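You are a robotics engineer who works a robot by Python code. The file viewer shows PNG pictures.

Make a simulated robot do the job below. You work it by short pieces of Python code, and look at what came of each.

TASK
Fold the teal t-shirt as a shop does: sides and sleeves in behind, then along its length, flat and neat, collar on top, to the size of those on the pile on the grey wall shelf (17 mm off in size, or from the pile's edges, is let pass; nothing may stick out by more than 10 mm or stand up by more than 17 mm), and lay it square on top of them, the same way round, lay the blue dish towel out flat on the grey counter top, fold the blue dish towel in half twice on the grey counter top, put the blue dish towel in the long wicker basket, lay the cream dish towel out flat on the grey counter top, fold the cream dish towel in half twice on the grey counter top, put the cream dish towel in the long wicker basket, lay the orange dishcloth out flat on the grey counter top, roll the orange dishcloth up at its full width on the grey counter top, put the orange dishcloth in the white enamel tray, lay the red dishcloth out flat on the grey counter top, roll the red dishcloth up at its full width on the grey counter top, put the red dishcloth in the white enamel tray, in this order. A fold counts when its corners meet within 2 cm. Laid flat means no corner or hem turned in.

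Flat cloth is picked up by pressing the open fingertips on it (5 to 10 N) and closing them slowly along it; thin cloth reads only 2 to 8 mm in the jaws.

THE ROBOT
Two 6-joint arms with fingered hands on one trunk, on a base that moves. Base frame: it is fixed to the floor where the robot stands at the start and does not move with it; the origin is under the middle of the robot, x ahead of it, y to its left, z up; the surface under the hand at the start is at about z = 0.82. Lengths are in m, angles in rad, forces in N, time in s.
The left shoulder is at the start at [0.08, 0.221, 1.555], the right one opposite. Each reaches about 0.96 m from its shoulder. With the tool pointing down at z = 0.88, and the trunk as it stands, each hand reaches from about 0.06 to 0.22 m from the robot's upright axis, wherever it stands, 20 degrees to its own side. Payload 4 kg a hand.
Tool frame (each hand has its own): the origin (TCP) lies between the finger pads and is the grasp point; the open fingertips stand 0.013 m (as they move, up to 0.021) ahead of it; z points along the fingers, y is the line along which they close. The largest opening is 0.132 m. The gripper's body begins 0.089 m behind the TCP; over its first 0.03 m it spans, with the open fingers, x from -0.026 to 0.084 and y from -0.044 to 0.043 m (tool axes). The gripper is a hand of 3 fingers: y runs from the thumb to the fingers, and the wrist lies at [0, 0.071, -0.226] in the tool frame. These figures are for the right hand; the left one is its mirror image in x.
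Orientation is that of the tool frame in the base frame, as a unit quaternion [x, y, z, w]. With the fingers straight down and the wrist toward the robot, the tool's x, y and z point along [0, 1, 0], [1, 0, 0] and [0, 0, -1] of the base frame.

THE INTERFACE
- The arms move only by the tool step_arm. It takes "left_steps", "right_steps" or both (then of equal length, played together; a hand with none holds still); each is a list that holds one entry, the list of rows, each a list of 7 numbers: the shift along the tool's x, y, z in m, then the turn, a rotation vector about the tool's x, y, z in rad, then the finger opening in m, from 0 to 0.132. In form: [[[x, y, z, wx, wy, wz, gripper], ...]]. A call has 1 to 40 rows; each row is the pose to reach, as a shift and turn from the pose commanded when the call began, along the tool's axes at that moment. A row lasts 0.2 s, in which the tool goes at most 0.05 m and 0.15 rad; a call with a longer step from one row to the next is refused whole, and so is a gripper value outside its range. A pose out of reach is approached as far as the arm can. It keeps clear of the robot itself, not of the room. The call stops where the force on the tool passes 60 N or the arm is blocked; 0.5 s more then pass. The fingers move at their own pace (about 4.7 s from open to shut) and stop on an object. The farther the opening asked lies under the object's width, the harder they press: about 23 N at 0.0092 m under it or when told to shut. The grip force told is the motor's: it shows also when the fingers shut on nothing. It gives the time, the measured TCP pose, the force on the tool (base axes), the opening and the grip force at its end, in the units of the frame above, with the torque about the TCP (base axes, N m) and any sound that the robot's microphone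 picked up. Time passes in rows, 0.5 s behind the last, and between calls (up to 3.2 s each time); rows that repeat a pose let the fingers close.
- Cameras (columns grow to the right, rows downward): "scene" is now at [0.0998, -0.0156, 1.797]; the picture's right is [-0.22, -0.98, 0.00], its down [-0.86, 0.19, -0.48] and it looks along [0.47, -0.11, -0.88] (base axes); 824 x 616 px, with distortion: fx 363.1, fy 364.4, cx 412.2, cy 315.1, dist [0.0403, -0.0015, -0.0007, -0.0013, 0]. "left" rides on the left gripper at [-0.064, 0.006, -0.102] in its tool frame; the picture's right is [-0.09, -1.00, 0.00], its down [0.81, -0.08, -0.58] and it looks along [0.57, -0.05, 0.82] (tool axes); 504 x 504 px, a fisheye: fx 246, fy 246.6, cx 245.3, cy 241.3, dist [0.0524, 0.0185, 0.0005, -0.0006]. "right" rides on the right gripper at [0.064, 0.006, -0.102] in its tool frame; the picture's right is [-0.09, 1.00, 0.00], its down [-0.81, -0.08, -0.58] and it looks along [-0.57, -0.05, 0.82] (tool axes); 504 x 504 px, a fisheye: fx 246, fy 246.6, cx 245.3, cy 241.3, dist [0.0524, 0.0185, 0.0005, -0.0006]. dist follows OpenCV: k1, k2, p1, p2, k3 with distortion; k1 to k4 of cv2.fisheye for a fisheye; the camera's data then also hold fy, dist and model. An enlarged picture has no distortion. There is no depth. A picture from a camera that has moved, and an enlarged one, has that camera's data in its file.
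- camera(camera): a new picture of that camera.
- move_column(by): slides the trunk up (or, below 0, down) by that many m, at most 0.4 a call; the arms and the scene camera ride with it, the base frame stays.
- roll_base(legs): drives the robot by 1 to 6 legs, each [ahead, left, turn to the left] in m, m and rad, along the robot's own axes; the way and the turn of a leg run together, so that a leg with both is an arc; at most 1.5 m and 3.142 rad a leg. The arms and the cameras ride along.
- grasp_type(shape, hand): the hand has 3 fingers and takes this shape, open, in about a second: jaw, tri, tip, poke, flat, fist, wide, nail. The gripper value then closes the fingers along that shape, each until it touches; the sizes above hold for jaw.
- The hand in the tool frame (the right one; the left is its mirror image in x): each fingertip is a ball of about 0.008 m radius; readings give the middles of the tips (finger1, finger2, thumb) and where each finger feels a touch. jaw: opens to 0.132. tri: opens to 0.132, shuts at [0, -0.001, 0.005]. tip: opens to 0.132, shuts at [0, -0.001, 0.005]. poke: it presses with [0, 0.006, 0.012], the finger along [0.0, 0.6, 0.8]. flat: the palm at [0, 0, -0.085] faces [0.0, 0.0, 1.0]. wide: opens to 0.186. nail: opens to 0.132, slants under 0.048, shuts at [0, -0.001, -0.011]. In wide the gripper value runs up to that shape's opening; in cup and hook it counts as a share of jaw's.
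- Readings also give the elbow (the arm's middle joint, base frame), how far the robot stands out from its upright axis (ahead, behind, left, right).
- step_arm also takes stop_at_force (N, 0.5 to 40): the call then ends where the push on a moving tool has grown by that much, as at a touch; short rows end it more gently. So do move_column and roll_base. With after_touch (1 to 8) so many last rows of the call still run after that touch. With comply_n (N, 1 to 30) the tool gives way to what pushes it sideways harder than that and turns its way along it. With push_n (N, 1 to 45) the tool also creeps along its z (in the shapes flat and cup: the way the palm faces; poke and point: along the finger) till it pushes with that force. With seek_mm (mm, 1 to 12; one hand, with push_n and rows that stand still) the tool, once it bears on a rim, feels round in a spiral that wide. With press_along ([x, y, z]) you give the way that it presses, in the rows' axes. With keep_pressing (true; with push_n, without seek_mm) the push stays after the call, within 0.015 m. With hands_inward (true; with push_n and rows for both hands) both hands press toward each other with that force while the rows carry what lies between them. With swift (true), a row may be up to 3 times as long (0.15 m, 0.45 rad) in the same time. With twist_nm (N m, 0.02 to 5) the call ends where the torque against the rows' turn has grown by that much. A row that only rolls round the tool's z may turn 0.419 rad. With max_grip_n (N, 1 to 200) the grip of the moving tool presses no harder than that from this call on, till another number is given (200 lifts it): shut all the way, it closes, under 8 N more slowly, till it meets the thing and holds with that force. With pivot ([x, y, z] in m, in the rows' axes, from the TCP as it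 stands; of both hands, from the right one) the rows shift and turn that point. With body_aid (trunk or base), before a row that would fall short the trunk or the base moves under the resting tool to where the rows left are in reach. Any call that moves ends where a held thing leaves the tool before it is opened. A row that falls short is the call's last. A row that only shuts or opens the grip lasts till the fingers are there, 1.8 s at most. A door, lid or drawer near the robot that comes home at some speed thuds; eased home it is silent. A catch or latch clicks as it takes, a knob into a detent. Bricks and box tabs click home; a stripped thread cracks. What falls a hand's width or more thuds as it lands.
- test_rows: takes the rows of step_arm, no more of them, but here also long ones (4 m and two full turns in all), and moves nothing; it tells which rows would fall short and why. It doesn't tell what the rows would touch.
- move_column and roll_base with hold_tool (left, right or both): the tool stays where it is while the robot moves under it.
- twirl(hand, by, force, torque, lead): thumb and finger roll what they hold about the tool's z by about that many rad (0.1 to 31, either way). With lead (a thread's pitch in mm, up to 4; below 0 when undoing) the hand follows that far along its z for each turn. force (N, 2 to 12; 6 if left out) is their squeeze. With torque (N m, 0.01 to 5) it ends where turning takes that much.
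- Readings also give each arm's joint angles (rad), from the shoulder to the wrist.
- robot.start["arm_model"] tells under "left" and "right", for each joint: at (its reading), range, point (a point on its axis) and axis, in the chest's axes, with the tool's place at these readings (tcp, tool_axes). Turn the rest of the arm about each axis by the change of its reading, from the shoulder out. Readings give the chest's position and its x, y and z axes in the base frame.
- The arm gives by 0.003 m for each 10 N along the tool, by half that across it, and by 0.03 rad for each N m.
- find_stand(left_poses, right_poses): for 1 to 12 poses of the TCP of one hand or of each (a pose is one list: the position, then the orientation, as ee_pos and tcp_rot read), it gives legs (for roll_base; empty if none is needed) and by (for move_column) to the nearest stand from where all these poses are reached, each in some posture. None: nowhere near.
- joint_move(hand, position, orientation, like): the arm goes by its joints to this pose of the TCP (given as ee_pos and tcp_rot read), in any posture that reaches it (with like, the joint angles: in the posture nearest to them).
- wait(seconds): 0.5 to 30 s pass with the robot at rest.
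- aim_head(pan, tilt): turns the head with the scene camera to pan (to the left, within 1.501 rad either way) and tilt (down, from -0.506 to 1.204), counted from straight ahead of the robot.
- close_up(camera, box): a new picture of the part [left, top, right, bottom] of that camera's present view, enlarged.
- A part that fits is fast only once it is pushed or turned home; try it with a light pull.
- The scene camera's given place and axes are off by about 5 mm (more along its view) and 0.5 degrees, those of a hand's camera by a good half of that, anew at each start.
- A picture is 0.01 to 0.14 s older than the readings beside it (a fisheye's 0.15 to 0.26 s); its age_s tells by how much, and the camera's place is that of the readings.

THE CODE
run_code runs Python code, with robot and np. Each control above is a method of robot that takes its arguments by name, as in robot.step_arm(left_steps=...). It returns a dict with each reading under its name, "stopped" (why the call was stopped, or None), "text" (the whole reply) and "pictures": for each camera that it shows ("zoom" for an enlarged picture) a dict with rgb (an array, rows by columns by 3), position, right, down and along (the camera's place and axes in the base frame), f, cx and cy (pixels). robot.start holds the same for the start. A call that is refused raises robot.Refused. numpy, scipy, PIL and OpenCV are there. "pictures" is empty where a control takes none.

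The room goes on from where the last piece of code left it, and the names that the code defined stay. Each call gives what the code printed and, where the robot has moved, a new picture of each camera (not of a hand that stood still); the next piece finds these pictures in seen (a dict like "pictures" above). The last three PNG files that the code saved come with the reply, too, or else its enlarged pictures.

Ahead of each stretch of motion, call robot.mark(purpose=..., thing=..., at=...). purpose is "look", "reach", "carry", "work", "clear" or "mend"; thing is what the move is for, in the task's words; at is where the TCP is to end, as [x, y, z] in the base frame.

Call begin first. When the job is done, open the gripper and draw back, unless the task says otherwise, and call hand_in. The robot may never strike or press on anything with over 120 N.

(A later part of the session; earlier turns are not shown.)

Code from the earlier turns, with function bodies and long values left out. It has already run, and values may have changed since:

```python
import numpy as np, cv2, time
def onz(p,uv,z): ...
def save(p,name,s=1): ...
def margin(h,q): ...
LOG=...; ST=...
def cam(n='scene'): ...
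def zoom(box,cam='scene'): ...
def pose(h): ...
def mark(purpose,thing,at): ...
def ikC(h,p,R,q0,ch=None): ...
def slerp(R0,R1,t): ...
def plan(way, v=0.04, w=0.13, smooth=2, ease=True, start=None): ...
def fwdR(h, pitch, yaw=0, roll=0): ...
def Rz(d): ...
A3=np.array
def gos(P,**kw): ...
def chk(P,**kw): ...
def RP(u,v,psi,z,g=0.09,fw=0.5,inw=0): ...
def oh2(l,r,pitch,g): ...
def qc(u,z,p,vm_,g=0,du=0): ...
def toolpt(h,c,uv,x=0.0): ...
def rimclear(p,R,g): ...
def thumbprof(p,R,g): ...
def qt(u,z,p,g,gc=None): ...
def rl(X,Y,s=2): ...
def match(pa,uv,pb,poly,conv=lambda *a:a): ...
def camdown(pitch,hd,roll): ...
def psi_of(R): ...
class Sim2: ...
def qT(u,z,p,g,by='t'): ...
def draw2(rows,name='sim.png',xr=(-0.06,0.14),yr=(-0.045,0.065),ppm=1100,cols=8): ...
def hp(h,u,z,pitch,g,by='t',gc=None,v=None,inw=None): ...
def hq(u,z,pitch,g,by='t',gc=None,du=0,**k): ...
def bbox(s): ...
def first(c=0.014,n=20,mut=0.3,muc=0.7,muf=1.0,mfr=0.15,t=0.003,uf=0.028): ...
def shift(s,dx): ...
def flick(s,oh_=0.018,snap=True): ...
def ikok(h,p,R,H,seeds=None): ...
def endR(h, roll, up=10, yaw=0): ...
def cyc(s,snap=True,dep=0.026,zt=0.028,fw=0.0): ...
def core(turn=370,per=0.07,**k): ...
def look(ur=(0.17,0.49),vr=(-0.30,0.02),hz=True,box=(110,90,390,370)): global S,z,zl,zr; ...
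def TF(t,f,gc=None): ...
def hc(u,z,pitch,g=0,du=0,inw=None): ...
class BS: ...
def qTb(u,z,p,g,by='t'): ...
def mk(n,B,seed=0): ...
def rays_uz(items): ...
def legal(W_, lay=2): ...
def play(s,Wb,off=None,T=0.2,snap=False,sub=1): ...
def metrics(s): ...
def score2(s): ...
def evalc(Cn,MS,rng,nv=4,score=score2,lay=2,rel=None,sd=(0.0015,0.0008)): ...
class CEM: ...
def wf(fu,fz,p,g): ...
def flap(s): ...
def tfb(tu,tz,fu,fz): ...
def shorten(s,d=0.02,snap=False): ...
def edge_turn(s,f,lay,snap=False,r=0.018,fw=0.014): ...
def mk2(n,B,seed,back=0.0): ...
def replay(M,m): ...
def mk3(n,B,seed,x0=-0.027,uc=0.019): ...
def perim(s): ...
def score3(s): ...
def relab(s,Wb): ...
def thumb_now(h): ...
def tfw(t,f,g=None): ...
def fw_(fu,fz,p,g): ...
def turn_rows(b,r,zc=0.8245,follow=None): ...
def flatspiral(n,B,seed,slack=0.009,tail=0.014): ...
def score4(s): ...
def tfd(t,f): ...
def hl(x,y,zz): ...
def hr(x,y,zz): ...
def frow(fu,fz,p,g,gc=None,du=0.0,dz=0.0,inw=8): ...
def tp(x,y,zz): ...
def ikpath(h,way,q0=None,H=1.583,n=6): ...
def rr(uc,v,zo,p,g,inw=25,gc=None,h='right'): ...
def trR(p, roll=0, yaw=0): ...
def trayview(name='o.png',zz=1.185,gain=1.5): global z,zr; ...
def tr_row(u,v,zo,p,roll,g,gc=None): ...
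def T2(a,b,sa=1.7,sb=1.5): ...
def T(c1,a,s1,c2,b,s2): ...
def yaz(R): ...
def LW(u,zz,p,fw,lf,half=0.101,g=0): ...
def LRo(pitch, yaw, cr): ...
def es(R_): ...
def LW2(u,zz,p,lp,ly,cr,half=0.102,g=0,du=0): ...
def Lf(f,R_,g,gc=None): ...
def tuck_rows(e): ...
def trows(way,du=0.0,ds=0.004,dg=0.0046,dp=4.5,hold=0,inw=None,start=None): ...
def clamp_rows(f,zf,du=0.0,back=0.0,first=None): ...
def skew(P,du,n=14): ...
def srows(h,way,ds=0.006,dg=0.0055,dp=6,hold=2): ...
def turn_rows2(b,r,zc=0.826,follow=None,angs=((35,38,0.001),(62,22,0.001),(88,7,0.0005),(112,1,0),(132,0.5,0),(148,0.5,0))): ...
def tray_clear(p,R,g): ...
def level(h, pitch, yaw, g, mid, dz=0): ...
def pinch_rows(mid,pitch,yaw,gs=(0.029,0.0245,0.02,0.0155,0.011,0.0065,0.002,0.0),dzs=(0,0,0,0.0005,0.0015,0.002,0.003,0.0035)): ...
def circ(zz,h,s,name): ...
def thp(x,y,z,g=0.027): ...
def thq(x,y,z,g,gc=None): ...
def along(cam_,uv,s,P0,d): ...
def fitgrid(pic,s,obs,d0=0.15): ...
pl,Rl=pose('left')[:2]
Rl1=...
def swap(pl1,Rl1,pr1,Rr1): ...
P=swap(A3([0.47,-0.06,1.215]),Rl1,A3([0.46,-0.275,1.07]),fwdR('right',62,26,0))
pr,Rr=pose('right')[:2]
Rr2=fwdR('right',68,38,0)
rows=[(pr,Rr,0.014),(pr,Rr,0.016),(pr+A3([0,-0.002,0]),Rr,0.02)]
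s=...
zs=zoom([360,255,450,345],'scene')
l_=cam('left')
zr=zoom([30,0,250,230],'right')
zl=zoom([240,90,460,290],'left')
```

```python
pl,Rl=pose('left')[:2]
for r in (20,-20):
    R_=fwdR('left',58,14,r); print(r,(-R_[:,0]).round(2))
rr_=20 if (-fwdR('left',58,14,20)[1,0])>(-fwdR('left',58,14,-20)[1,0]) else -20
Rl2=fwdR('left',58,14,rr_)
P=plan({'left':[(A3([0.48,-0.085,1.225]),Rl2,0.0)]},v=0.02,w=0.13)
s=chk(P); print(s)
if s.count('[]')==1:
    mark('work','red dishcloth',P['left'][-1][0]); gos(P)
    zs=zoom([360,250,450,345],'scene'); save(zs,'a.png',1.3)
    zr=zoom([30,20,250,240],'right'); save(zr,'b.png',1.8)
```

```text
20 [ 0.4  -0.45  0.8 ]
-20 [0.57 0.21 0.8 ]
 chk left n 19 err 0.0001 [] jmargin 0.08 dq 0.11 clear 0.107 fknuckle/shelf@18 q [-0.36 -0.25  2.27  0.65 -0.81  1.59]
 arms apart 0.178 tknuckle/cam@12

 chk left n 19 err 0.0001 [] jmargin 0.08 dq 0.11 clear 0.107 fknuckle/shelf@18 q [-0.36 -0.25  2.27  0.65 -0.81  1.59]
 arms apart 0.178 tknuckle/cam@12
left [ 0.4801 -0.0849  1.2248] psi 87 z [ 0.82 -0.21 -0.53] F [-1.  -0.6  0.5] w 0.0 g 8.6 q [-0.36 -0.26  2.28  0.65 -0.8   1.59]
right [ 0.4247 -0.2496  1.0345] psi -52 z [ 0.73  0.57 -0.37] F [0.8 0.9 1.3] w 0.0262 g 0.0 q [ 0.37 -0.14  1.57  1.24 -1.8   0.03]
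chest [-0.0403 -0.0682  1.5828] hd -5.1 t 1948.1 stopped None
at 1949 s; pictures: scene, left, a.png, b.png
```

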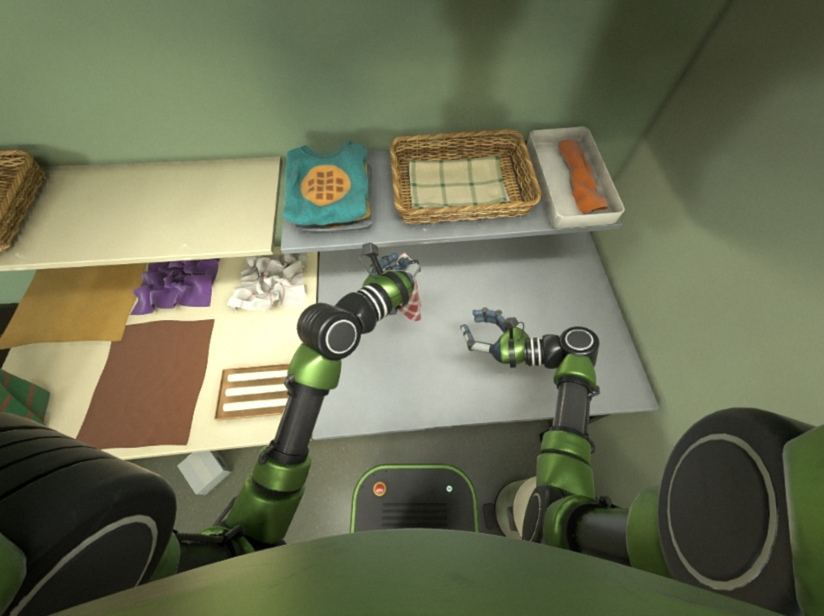

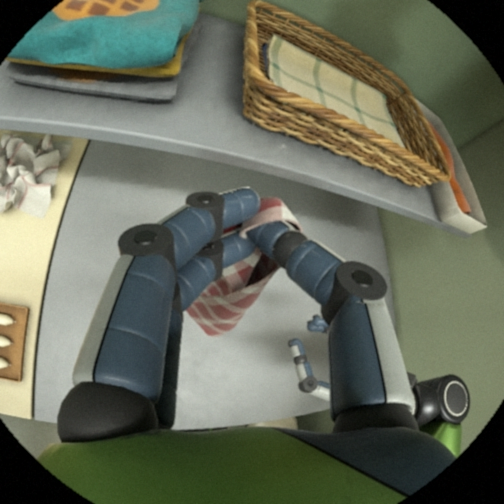

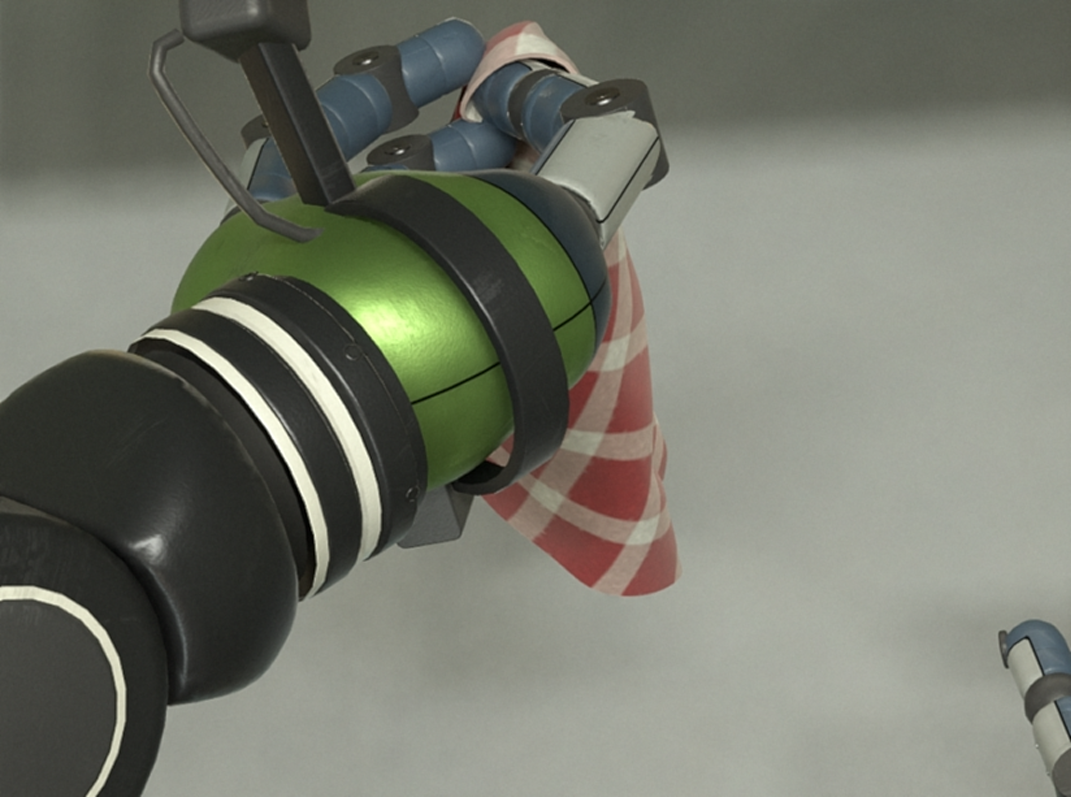

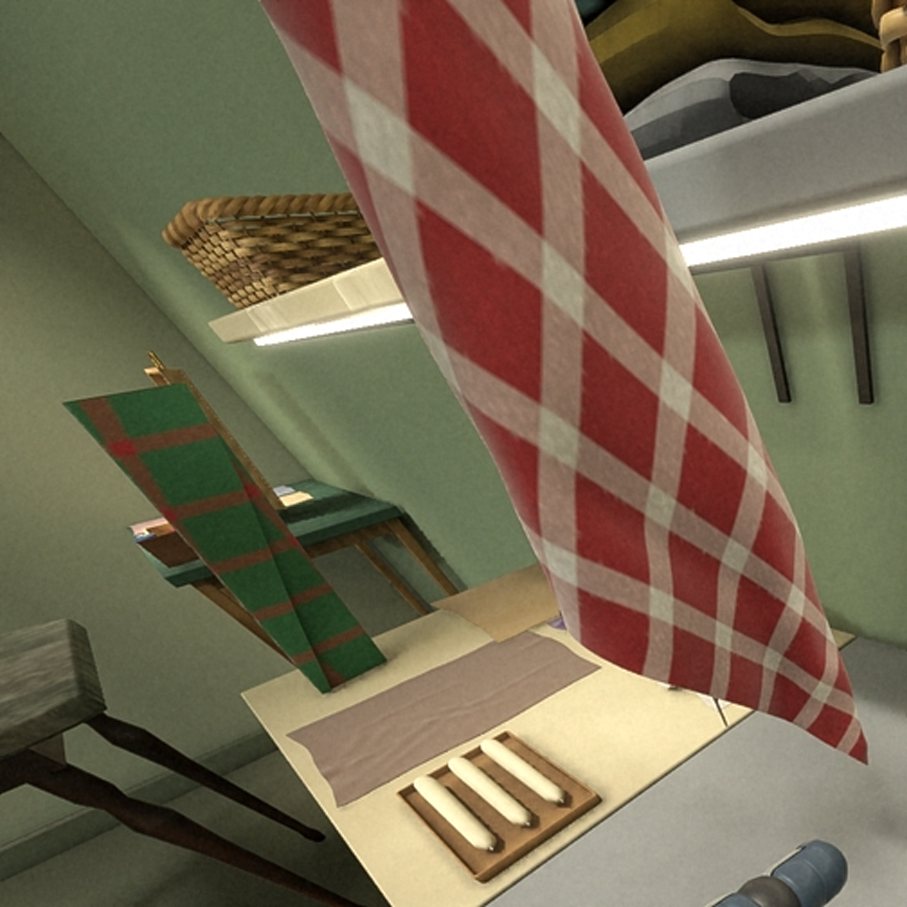

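```python
zl=zoom([170,180,330,340],'left'); save(zl,'a.png',1.8)
zr=zoom([100,100,260,240],'right'); save(zr,'b.png',1.8)
```

```text
at 1951 s; pictures: a.png, b.png
```

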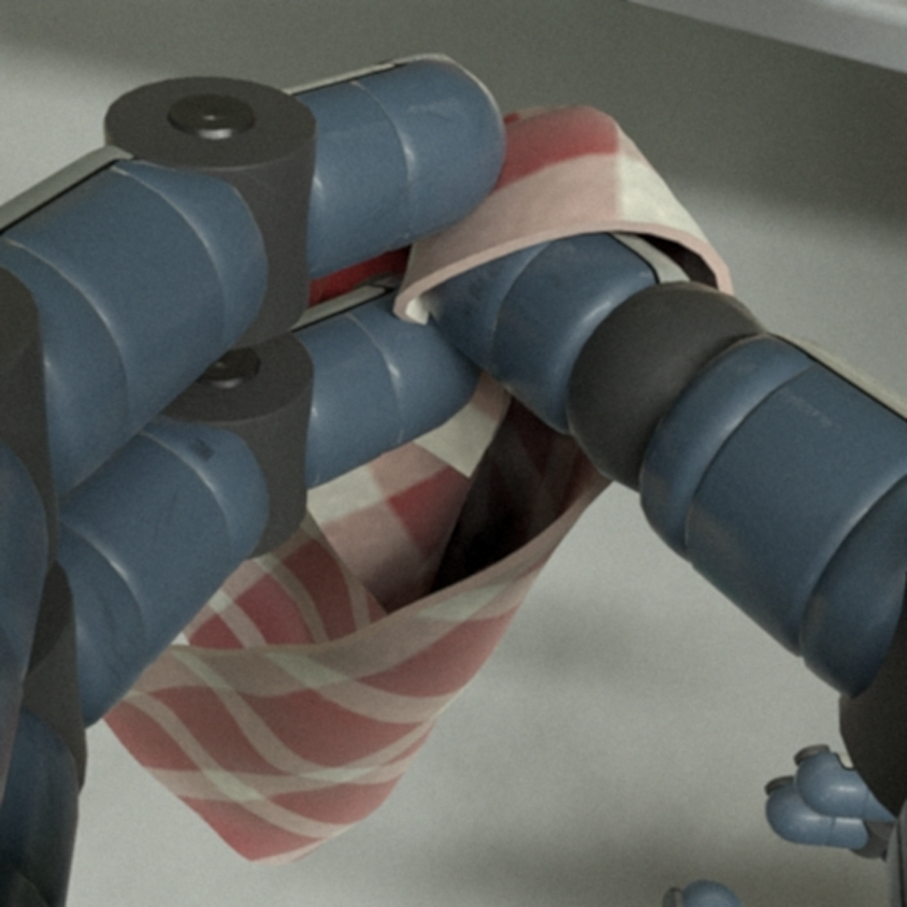

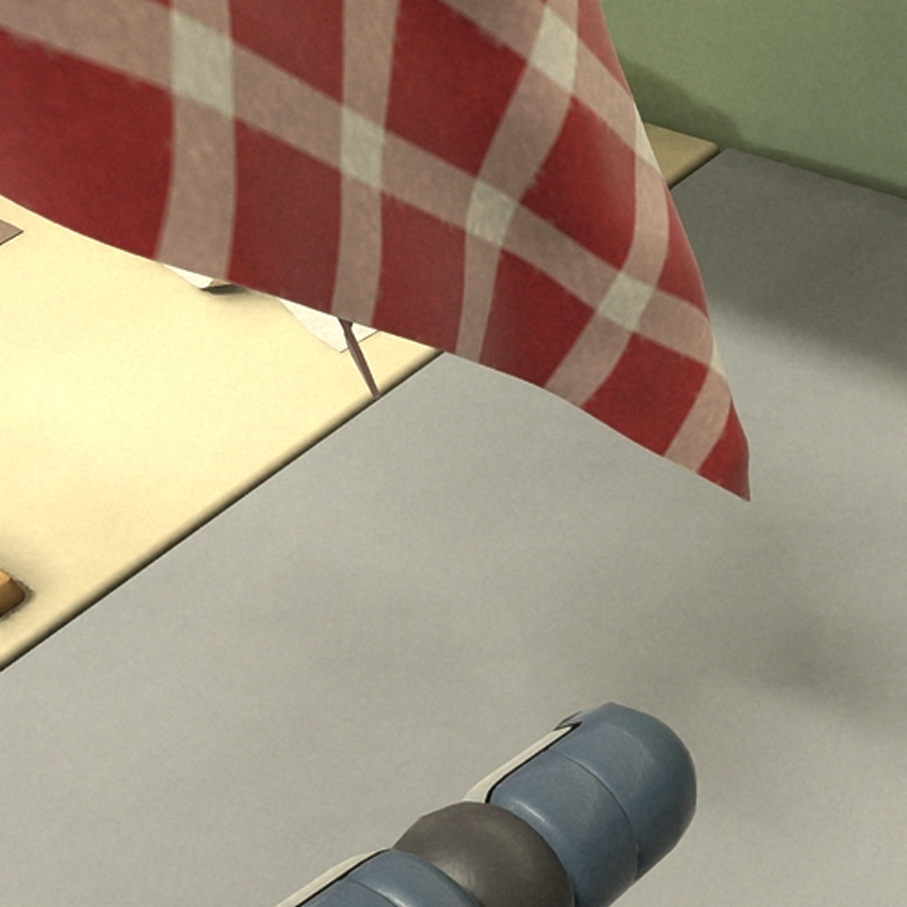

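```python
for pitch,yaw,r,zz,u in ((25,14,-20,1.17,0.47),(30,5,-25,1.17,0.47),(30,0,-30,1.16,0.46),(22,0,-30,1.15,0.46),(35,0,-45,1.17,0.47)):
    P=plan({'left':[(A3([u,-0.085,zz]),fwdR('left',pitch,yaw,r),0.0)]},v=0.02,w=0.10)
    print(pitch,yaw,r,zz,chk(P))
```

```text
25 14 -20 1.17  chk left n 8 err 0.0000 [] jmargin 0.30 dq 0.10 clear 0.094 fknuckle/shelf@7 q [-0.32  0.    2.15  0.54 -1.39  2.05]
 arms apart 0.168 tknuckle/cam@7

30 5 -25 1.17  chk left n 8 err 0.0001 [] jmargin 0.30 dq 0.13 clear 0.092 tknuckle/shelf@7 q [-0.41 -0.08  2.19  0.32 -1.15  2.26]
 arms apart 0.174 tknuckle/cam@7

30 0 -30 1.16  chk left n 9 err 0.0001 [] jmargin 0.30 dq 0.15 clear 0.092 tknuckle/shelf@8 q [-0.49 -0.12  2.19  0.12 -1.04  2.49]
 arms apart 0.172 tknuckle/cam@8

22 0 -30 1.15  chk left n 10 err 0.0001 [] jmargin 0.30 dq 0.15 clear 0.085 tknuckle/shelf@9 q [-0.44 -0.05  2.15  0.2  -1.18  2.52]
 arms apart 0.172 tknuckle/cam@9

35 0 -45 1.17  chk left n 10 err 0.0001 [] jmargin 0.16 dq 0.18 clear 0.082 tknuckle/shelf@9 q [-0.55 -0.15  2.19 -0.16 -0.85  2.84]
 arms apart 0.184 palm/cam@9
at 1951 s; pictures: none, as the robot has not moved
```

```python
P=plan({'left':[(A3([0.47,-0.085,1.175]),fwdR('left',24,14,-24),0.0)]},v=0.02,w=0.10)
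P['left']+=[P['left'][-1]]*2
gos(P)
zs=zoom([360,255,450,350],'scene'); save(zs,'a.png',1.3)
zr=zoom([40,40,270,270],'right'); save(zr,'b.png',1.8)
```

```text
chk left n 11 err 0.0001 [] jmargin 0.30 dq 0.10 clear 0.097 tknuckle/shelf@8 q [-0.33  0.01  2.16  0.52 -1.37  2.13]
 arms apart 0.173 tknuckle/cam@8
left [ 0.4701 -0.0855  1.1752] psi 98 z [ 0.39 -0.1  -0.91] F [-0.9 -1.3 -0.2] w 0.0 g 8.3 q [-0.33  0.    2.17  0.51 -1.38  2.14]
right [ 0.4242 -0.2496  1.0346] psi -52 z [ 0.73  0.58 -0.37] F [0.6 0.6 1.4] w 0.0262 g 0.1 q [ 0.37 -0.14  1.57  1.24 -1.8   0.03]
chest [-0.0399 -0.0684  1.5828] hd -5.1 t 1953.2 stopped None
at 1954 s; pictures: scene, left, a.png, b.png
```

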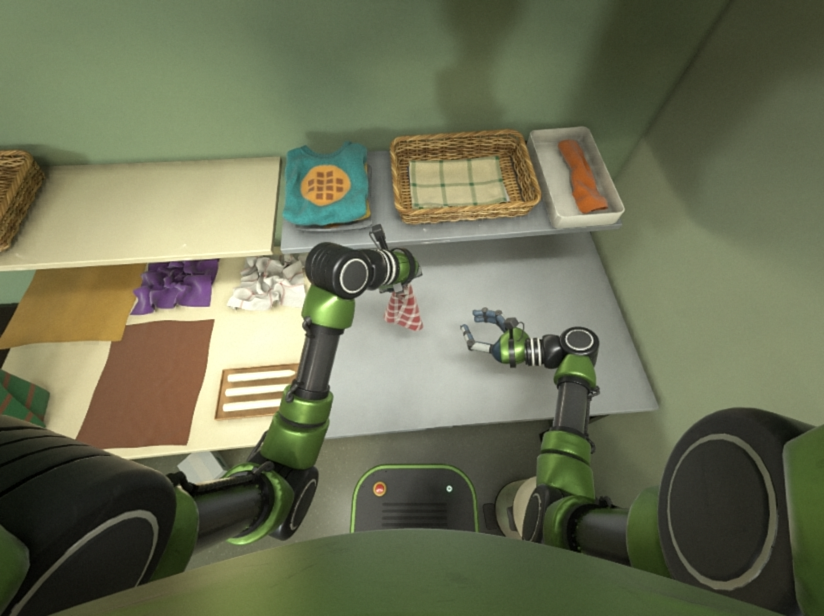

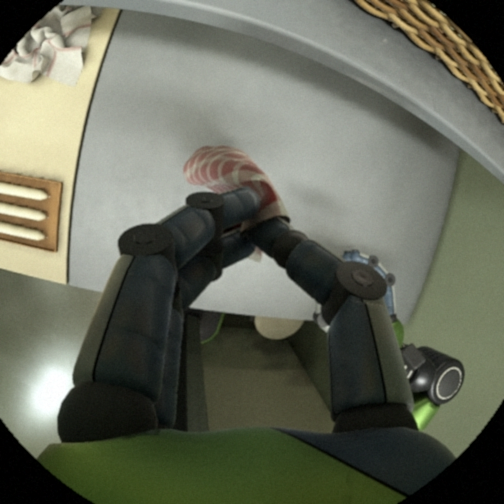

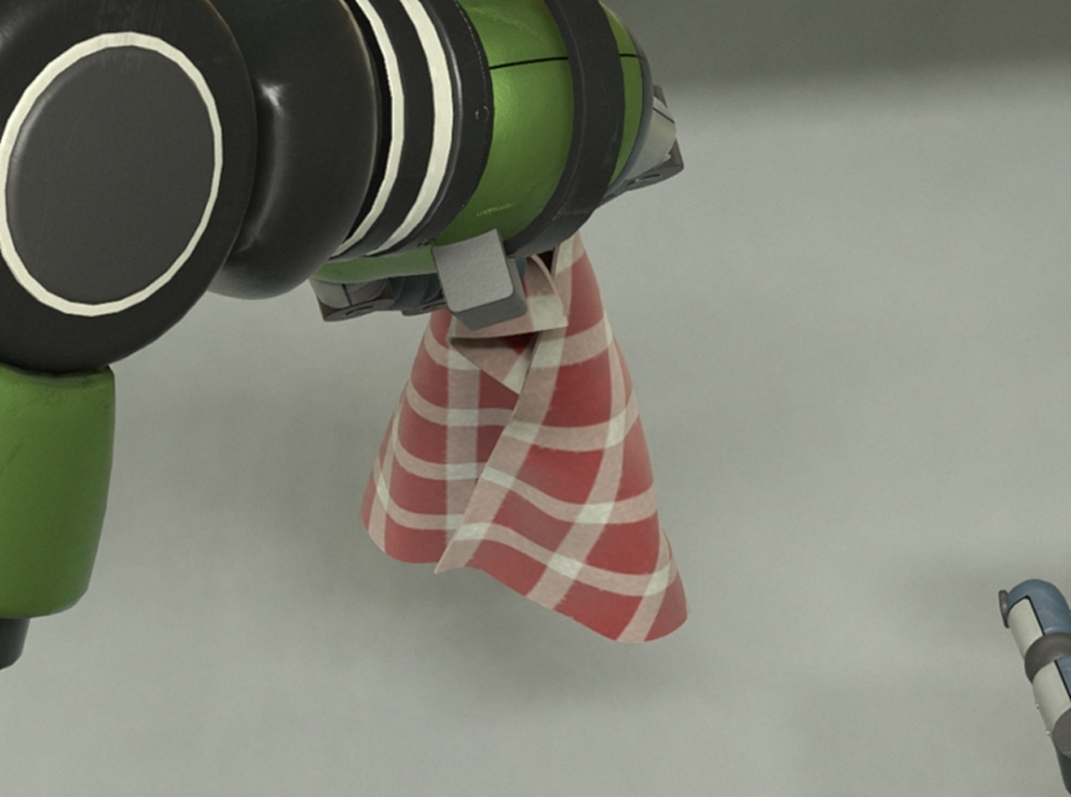

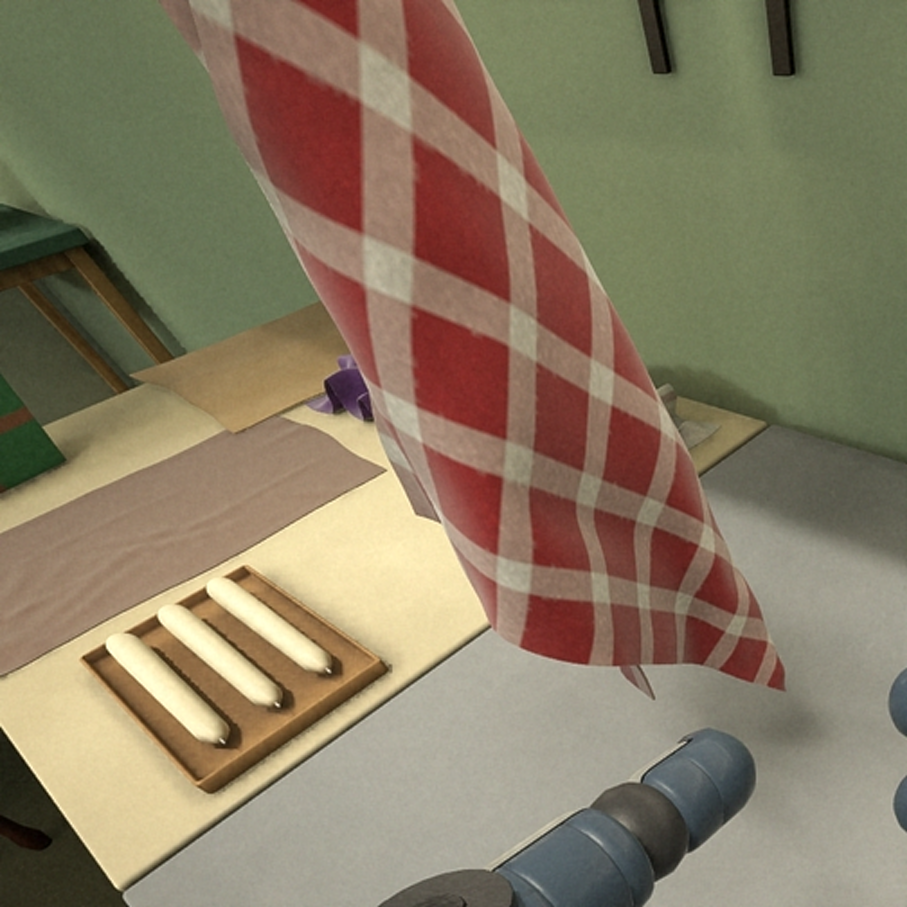

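```python
zs=zoom([380,295,428,337],'scene'); save(zs,'a.png',1.3)
zr=zoom([95,115,185,205],'right'); save(zr,'b.png',1.8)
```

```text
at 1955 s; pictures: a.png, b.png
```

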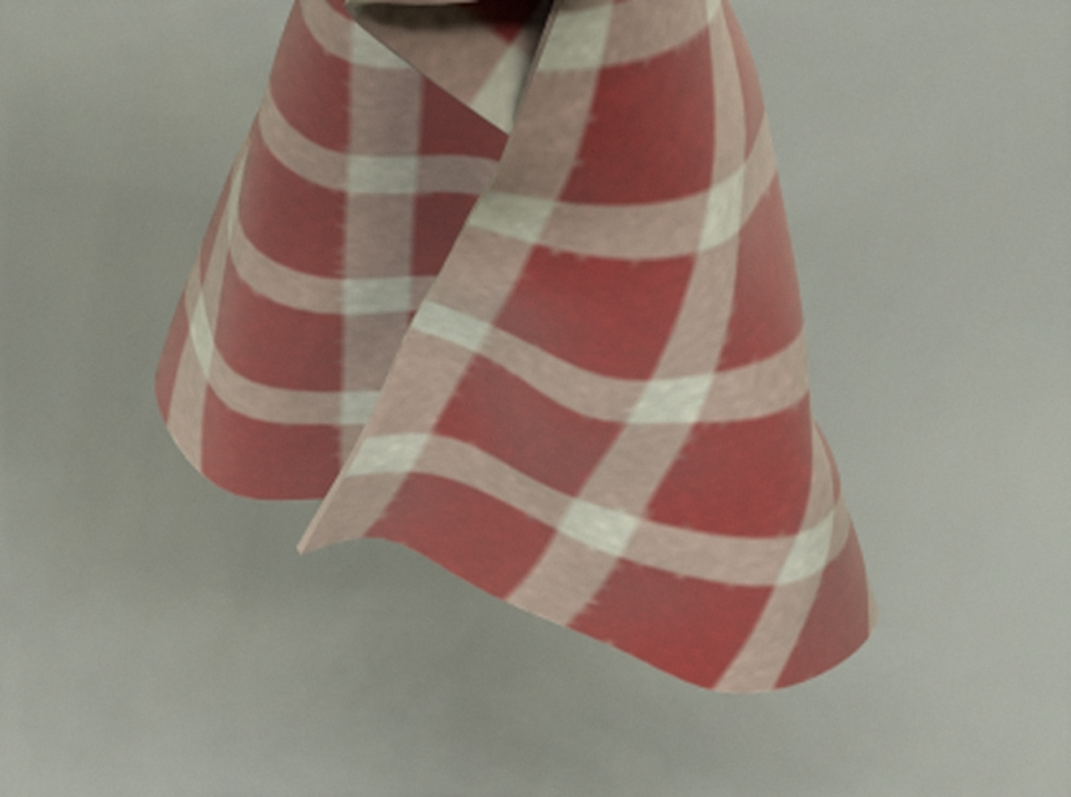

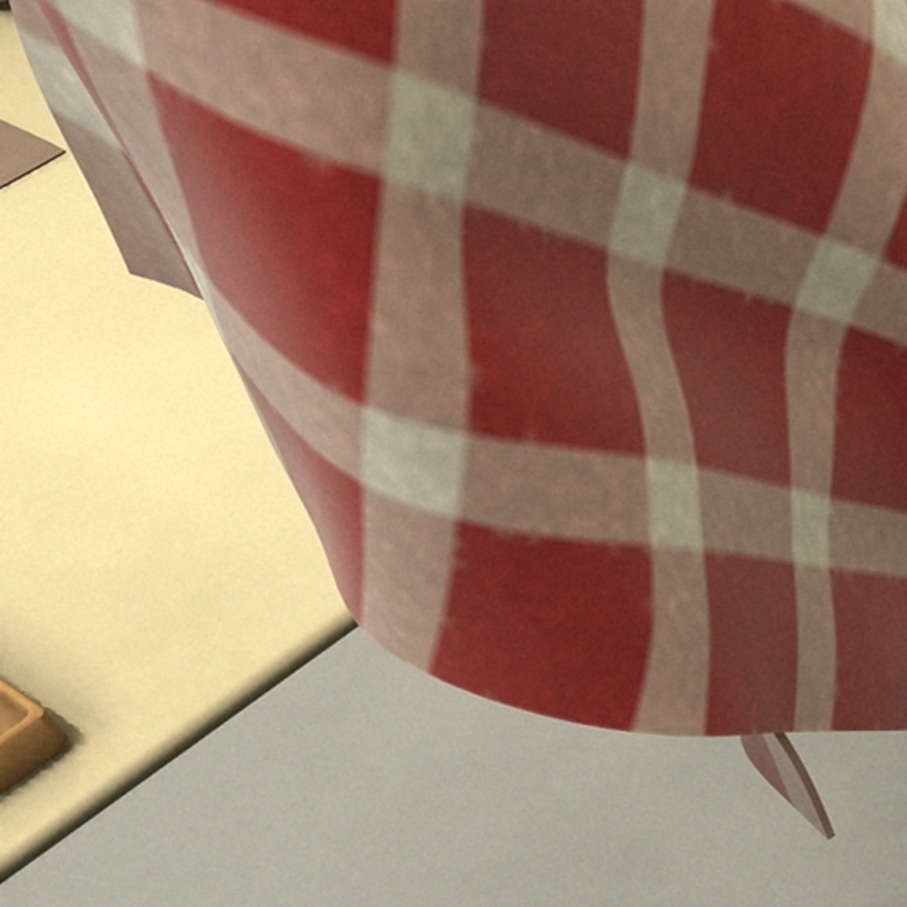

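```python
print('P1'); p1=T(zr,(130,273),1.8,zs,(300,553),1.3)
print('hem sq lo'); T(zr,(62,113),1.8,zs,(348,474),1.3)
print('bottom stripe2'); T(zr,(360,625),1.8,zs,(715,688),1.3); T(zr,(430,675),1.8,zs,(775,688),1.3)
print('sq'); T(zr,(360,480),1.8,zs,(780,586),1.3)
for uv,zz in (((365,537),p1[2]-0.004),((505,598),p1[2]-0.018),((568,626),p1[2]-0.022)): print(onz(zs,(uv[0]/1.3,uv[1]/1.3),zz))
print(ST.get('left joints allow a turn about the tool\'s z of'), LOG[-1]['text'].split('left joints allow')[1][:60] if 'left joints allow' in LOG[-1]['text'] else '')
for yaw in (-20,-40,-60):
  for pitch in (55,70):
    P={'right':[(A3([0.45,-0.12,0.97]),fwdR('right',pitch,yaw),0.027)]}
    q,e=ikC('right',P['right'][0][0],P['right'][0][1],A3([-0.7,0,0,1.6,-0.8,-0.8,2.6])); print(yaw,pitch,round(e,4),q.round(2),round(margin('right',q),2))
```

```text
P1
[ 0.4443 -0.0591  1.0237] 0.0025
hem sq lo
[ 0.4457 -0.0661  1.0425] 0.0024
bottom stripe2
[ 0.4277 -0.1111  1.0082] 0.0025
[ 0.4285 -0.1191  1.0044] 0.0028
sq
[ 0.4332 -0.1199  1.0258] 0.0024
[ 0.4498 -0.0676  1.0197]
[ 0.4462 -0.0851  1.0057]
[ 0.4433 -0.093   1.0017]
[0.873, -0.698]  a turn about the tool's z of: [0.873, -0.698]
trunk travel 
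-20 55 0.0 [-0.72 -0.2   0.    1.56 -0.58 -0.3   2.63] 0.37
-20 70 0.2284 [-0.88 -0.15  0.    1.33 -1.8  -0.4   3.  ] 0.0
-40 55 0.0995 [-0.87 -0.05  0.    1.42 -1.1  -0.69  3.  ] 0.0
-40 70 0.208 [-0.98  0.04  0.    1.13 -1.57 -0.82  3.  ] 0.0
-60 55 0.183 [-0.93  0.17  0.    1.16 -1.18 -1.03  3.  ] 0.0
-60 70 0.2716 [-1.    0.38  0.    0.63 -1.51 -1.14  3.  ] 0.0
at 1955 s; pictures: none, as the robot has not moved
```

```python
pl,Rl=pose('left')[:2]; pr,Rr=pose('right')[:2]
for dy,V in ((40,-0.085),(48,-0.085),(40,-0.12),(55,-0.05)):
    pl1=A3([0.48,V,1.185]); R1=Rz(dy)@Rl
    cc=pl1+Rz(dy)@(p1-pl)
    for yaw,pitch in ((-20,58),(-30,80)):
        Rr1=fwdR('right',pitch,yaw); pre=cc-0.05*Rr1[:,2]+A3([0,0,0.008])
        P=plan({'left':[(pl+(pl1-pl)*0.5,Rz(dy/2)@Rl,0.0),(pl1,R1,0.0)],'right':[(A3([0.375,-0.19,1.04]),fwdR('right',(68+pitch)/2,(38+yaw)/2),0.027),(pre,Rr1,0.027)]},v=0.025,w=0.08)
        print(dy,V,yaw,pitch,cc.round(3)); print(chk(P))
```

```text
40 -0.085 -20 58 [ 0.443 -0.081  1.033]
 chk left n 15 err 0.0000 [] jmargin 0.09 dq 0.06 clear 0.064 tknuckle/shelf@14 q [-0.57  0.07  2.11 -0.25 -1.29  2.91]
 chk right n 15 err 0.0001 [] jmargin 0.22 dq 0.68 clear 0.141 fknuckle/shelf@0 q [-0.98 -0.24  1.86 -0.74 -0.65  2.78]
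 arms apart 0.032 fore/wrist@14

40 -0.085 -30 80 [ 0.443 -0.081  1.033]
 chk left n 18 err 0.0000 [] jmargin 0.09 dq 0.05 clear 0.064 tknuckle/shelf@17 q [-0.57  0.07  2.11 -0.25 -1.29  2.91]
 chk right n 18 err 1.2648 [11, 12, 13, 14, 15, 16, 17] jmargin 0.00 dq 1.87 clear 0.141 fknuckle/shelf@0 q [-1.49  2.16  0.03  2.86 -2.01 -3.  ]
 arms apart 0.118 upper/fknuckle@15

48 -0.085 -20 58 [ 0.443 -0.087  1.033]
 chk left n 15 err 0.0182 [13, 14] jmargin 0.00 dq 0.08 clear 0.060 tknuckle/shelf@14 q [-0.61  0.1   2.08 -0.39 -1.32  3.  ]
 chk right n 15 err 0.0001 [] jmargin 0.23 dq 0.67 clear 0.141 fknuckle/shelf@0 q [-0.97 -0.25  1.87 -0.73 -0.64  2.77]
 arms apart 0.029 fore/wrist@14

48 -0.085 -30 80 [ 0.443 -0.087  1.033]
 chk left n 18 err 0.0182 [15, 16, 17] jmargin 0.00 dq 0.06 clear 0.060 tknuckle/shelf@17 q [-0.61  0.1   2.08 -0.39 -1.32  3.  ]
 chk right n 18 err 1.2782 [11, 12, 13, 14, 15, 16, 17] jmargin 0.00 dq 2.60 clear 0.141 fknuckle/shelf@0 q [-1.46  2.16  0.03  2.86 -2.01 -3.  ]
 arms apart 0.141 fknuckle/tknuckle@10

40 -0.12 -20 58 [ 0.443 -0.116  1.033]
 chk left n 15 err 0.0001 [] jmargin 0.02 dq 0.07 clear 0.064 tknuckle/shelf@14 q [-0.64  0.13  2.05 -0.3  -1.29  2.98]
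 chk right n 15 err 0.0001 [] jmargin 0.23 dq 0.57 clear 0.141 fknuckle/shelf@0 q [-0.9  -0.31  1.91 -0.66 -0.58  2.69]
 arms apart 0.040 fore/wrist@14

40 -0.12 -30 80 [ 0.443 -0.116  1.033]
 chk left n 18 err 0.0000 [] jmargin 0.02 dq 0.06 clear 0.064 tknuckle/shelf@17 q [-0.64  0.13  2.05 -0.3  -1.29  2.98]
 chk right n 18 err 1.2678 [11, 12, 13, 14, 15, 16, 17] jmargin 0.00 dq 2.21 clear 0.141 fknuckle/shelf@0 q [-1.47  2.16  0.03  2.86 -2.01 -3.  ]
 arms apart 0.070 upper/upper@15

55 -0.05 -20 58 [ 0.444 -0.056  1.033]
 chk left n 15 err 0.0362 [12, 13, 14] jmargin 0.00 dq 0.08 clear 0.057 tknuckle/shelf@14 q [-0.56  0.08  2.11 -0.45 -1.36  3.  ]
 chk right n 15 err 0.0001 [] jmargin 0.17 dq 0.73 clear 0.141 fknuckle/shelf@0 q [-1.03 -0.19  1.81 -0.78 -0.68  2.84]
 arms apart 0.018 fore/wrist@14

55 -0.05 -30 80 [ 0.444 -0.056  1.033]
 chk left n 18 err 0.0362 [14, 15, 16, 17] jmargin 0.00 dq 0.07 clear 0.057 tknuckle/shelf@17 q [-0.56  0.08  2.11 -0.45 -1.36  3.  ]
 chk right n 18 err 0.7198 [11, 12, 13, 14, 15, 16, 17] jmargin 0.00 dq 1.31 clear 0.141 fknuckle/shelf@0 q [-1.87 -0.35  0.83  2.86 -1.66 -2.18]
 arms apart 0.142 upper/tknuckle@11
at 1955 s; pictures: none, as the robot has not moved
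```

```python
for dy,V in ((42,-0.085),(38,-0.125)):
    pl1=A3([0.48,V,1.185]); R1=Rz(dy)@Rl
    cc=pl1+Rz(dy)@(p1-pl)
    for yaw,pitch in ((0,62),(-8,62),(0,72),(-5,85)):
        Rr1=fwdR('right',pitch,yaw); pre=cc-0.055*Rr1[:,2]+A3([0,-0.008,0.008])
        P=plan({'left':[(pl+(pl1-pl)*0.5,Rz(dy/2)@Rl,0.0),(pl1,R1,0.0)],'right':[(A3([0.38,-0.19,1.045]),fwdR('right',(68+pitch)/2,(38+yaw)/2),0.033),(pre,Rr1,0.038)]},v=0.025,w=0.08)
        print(dy,V,yaw,pitch,cc.round(3)); print(chk(P))
```

```text
42 -0.085 0 62 [ 0.443 -0.083  1.033]
 chk left n 12 err 0.0001 [] jmargin 0.05 dq 0.09 clear 0.063 tknuckle/shelf@11 q [-0.58  0.08  2.11 -0.28 -1.29  2.95]
 chk right n 12 err 0.0001 [] jmargin 0.23 dq 0.35 clear 0.141 fknuckle/shelf@0 q [-0.73 -0.42  1.95  0.33 -0.35  1.54]
 arms apart 0.065 fknuckle/cam@11

42 -0.085 -8 62 [ 0.443 -0.083  1.033]
 chk left n 13 err 0.0001 [] jmargin 0.05 dq 0.08 clear 0.063 tknuckle/shelf@12 q [-0.58  0.08  2.11 -0.28 -1.29  2.95]
 chk right n 13 err 0.0001 [] jmargin 0.23 dq 0.68 clear 0.141 fknuckle/shelf@0 q [-0.87 -0.37  1.92 -0.41 -0.37  2.34]
 arms apart 0.062 fknuckle/cam@12

42 -0.085 0 72 [ 0.443 -0.083  1.033]
 chk left n 12 err 0.0001 [] jmargin 0.05 dq 0.09 clear 0.063 tknuckle/shelf@11 q [-0.58  0.08  2.11 -0.28 -1.29  2.95]
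 chk right n 12 err 0.0001 [] jmargin 0.23 dq 0.55 clear 0.141 fknuckle/shelf@0 q [-0.78 -0.43  1.82  0.43 -0.07  1.35]
 arms apart 0.091 fknuckle/cam@11

42 -0.085 -5 85 [ 0.443 -0.083  1.033]
 chk left n 13 err 0.0001 [] jmargin 0.05 dq 0.08 clear 0.063 tknuckle/shelf@12 q [-0.58  0.08  2.11 -0.28 -1.29  2.95]
 chk right n 13 err 0.3582 [10, 11, 12] jmargin 0.00 dq 0.93 clear 0.141 fknuckle/shelf@0 q [-1.13 -0.37  1.35  2.86 -0.66 -2.1 ]
 arms apart 0.102 upper/cam@11

38 -0.125 0 62 [ 0.443 -0.12   1.033]
 chk left n 11 err 0.0001 [] jmargin 0.05 dq 0.10 clear 0.065 tknuckle/shelf@10 q [-0.64  0.13  2.05 -0.28 -1.28  2.95]
 chk right n 11 err 0.0001 [] jmargin 0.23 dq 0.25 clear 0.141 fknuckle/shelf@0 q [-0.58 -0.47  1.98  0.68 -0.4   1.16]
 arms apart 0.067 fknuckle/cam@10

38 -0.125 -8 62 [ 0.443 -0.12   1.033]
 chk left n 13 err 0.0001 [] jmargin 0.05 dq 0.08 clear 0.065 tknuckle/shelf@12 q [-0.64  0.13  2.05 -0.28 -1.28  2.95]
 chk right n 13 err 0.0001 [] jmargin 0.23 dq 0.51 clear 0.141 fknuckle/shelf@0 q [-0.74 -0.44  1.96 -0.09 -0.32  2.  ]
 arms apart 0.063 fknuckle/cam@12

38 -0.125 0 72 [ 0.443 -0.12   1.033]
 chk left n 11 err 0.0001 [] jmargin 0.05 dq 0.10 clear 0.065 tknuckle/shelf@10 q [-0.64  0.13  2.05 -0.28 -1.28  2.95]
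 chk right n 11 err 0.0001 [] jmargin 0.23 dq 0.24 clear 0.141 fknuckle/shelf@0 q [-0.63 -0.49  1.85  1.34 -0.18  0.4 ]
 arms apart 0.093 fknuckle/cam@10

38 -0.125 -5 85 [ 0.443 -0.12   1.033]
 chk left n 13 err 0.0001 [] jmargin 0.05 dq 0.08 clear 0.065 tknuckle/shelf@12 q [-0.64  0.13  2.05 -0.28 -1.28  2.95]
 chk right n 13 err 0.2494 [11, 12] jmargin 0.00 dq 0.59 clear 0.141 fknuckle/shelf@0 q [-0.9  -0.42  1.52  2.86 -0.45 -1.92]
 arms apart 0.110 fknuckle/fknuckle@11
at 1955 s; pictures: none, as the robot has not moved
```

```python
dy=38; pl1=A3([0.48,-0.13,1.185]); R1=Rz(dy)@Rl; cc=pl1+Rz(dy)@(p1-pl)
Rr1=fwdR('right',63,3); pre=cc-0.06*Rr1[:,2]+A3([0,-0.012,0.008])
P=plan({'left':[(pl+(pl1-pl)*0.5,Rz(dy/2)@Rl,0.0),(pl1,R1,0.0)],'right':[(A3([0.372,-0.21,1.05]),fwdR('right',66,20),0.032),(pre,Rr1,0.038)]},v=0.02,w=0.07)
for h in P: P[h]+=[P[h][-1]]*2
mark('reach','red dishcloth',cc)
gos(P); print(cc)
zr=zoom([150,110,330,290],'right'); save(zr,'a.png',1.8)
zs=zoom([385,275,465,355],'scene'); save(zs,'b.png',1.3)
```

```text
chk left n 14 err 0.0001 [] jmargin 0.04 dq 0.09 clear 0.065 tknuckle/shelf@11 q [-0.65  0.14  2.03 -0.28 -1.28  2.96]
 chk right n 14 err 0.0001 [] jmargin 0.23 dq 0.18 clear 0.141 fknuckle/shelf@0 q [-0.48 -0.5   1.99  0.93 -0.49  0.86]
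 arms apart 0.076 fknuckle/cam@11
left [ 0.4798 -0.1298  1.1847] psi 136 z [ 0.37  0.17 -0.91] F [-0.8 -0.1  0.2] w 0.0 g 9.4 q [-0.65  0.13  2.04 -0.29 -1.28  2.96]
right [ 0.3906 -0.1405  1.0687] psi -87 z [ 0.89  0.04 -0.46] F [-0.6  0.8 -1.6] w 0.0354 g 0.0 q [-0.5  -0.5   2.    0.91 -0.48  0.89]
chest [-0.0406 -0.0686  1.5828] hd -5.1 t 1958.5 stopped None
[ 0.4434 -0.1251  1.0335]
at 1959 s; pictures: scene, right, left, a.png, b.png
```

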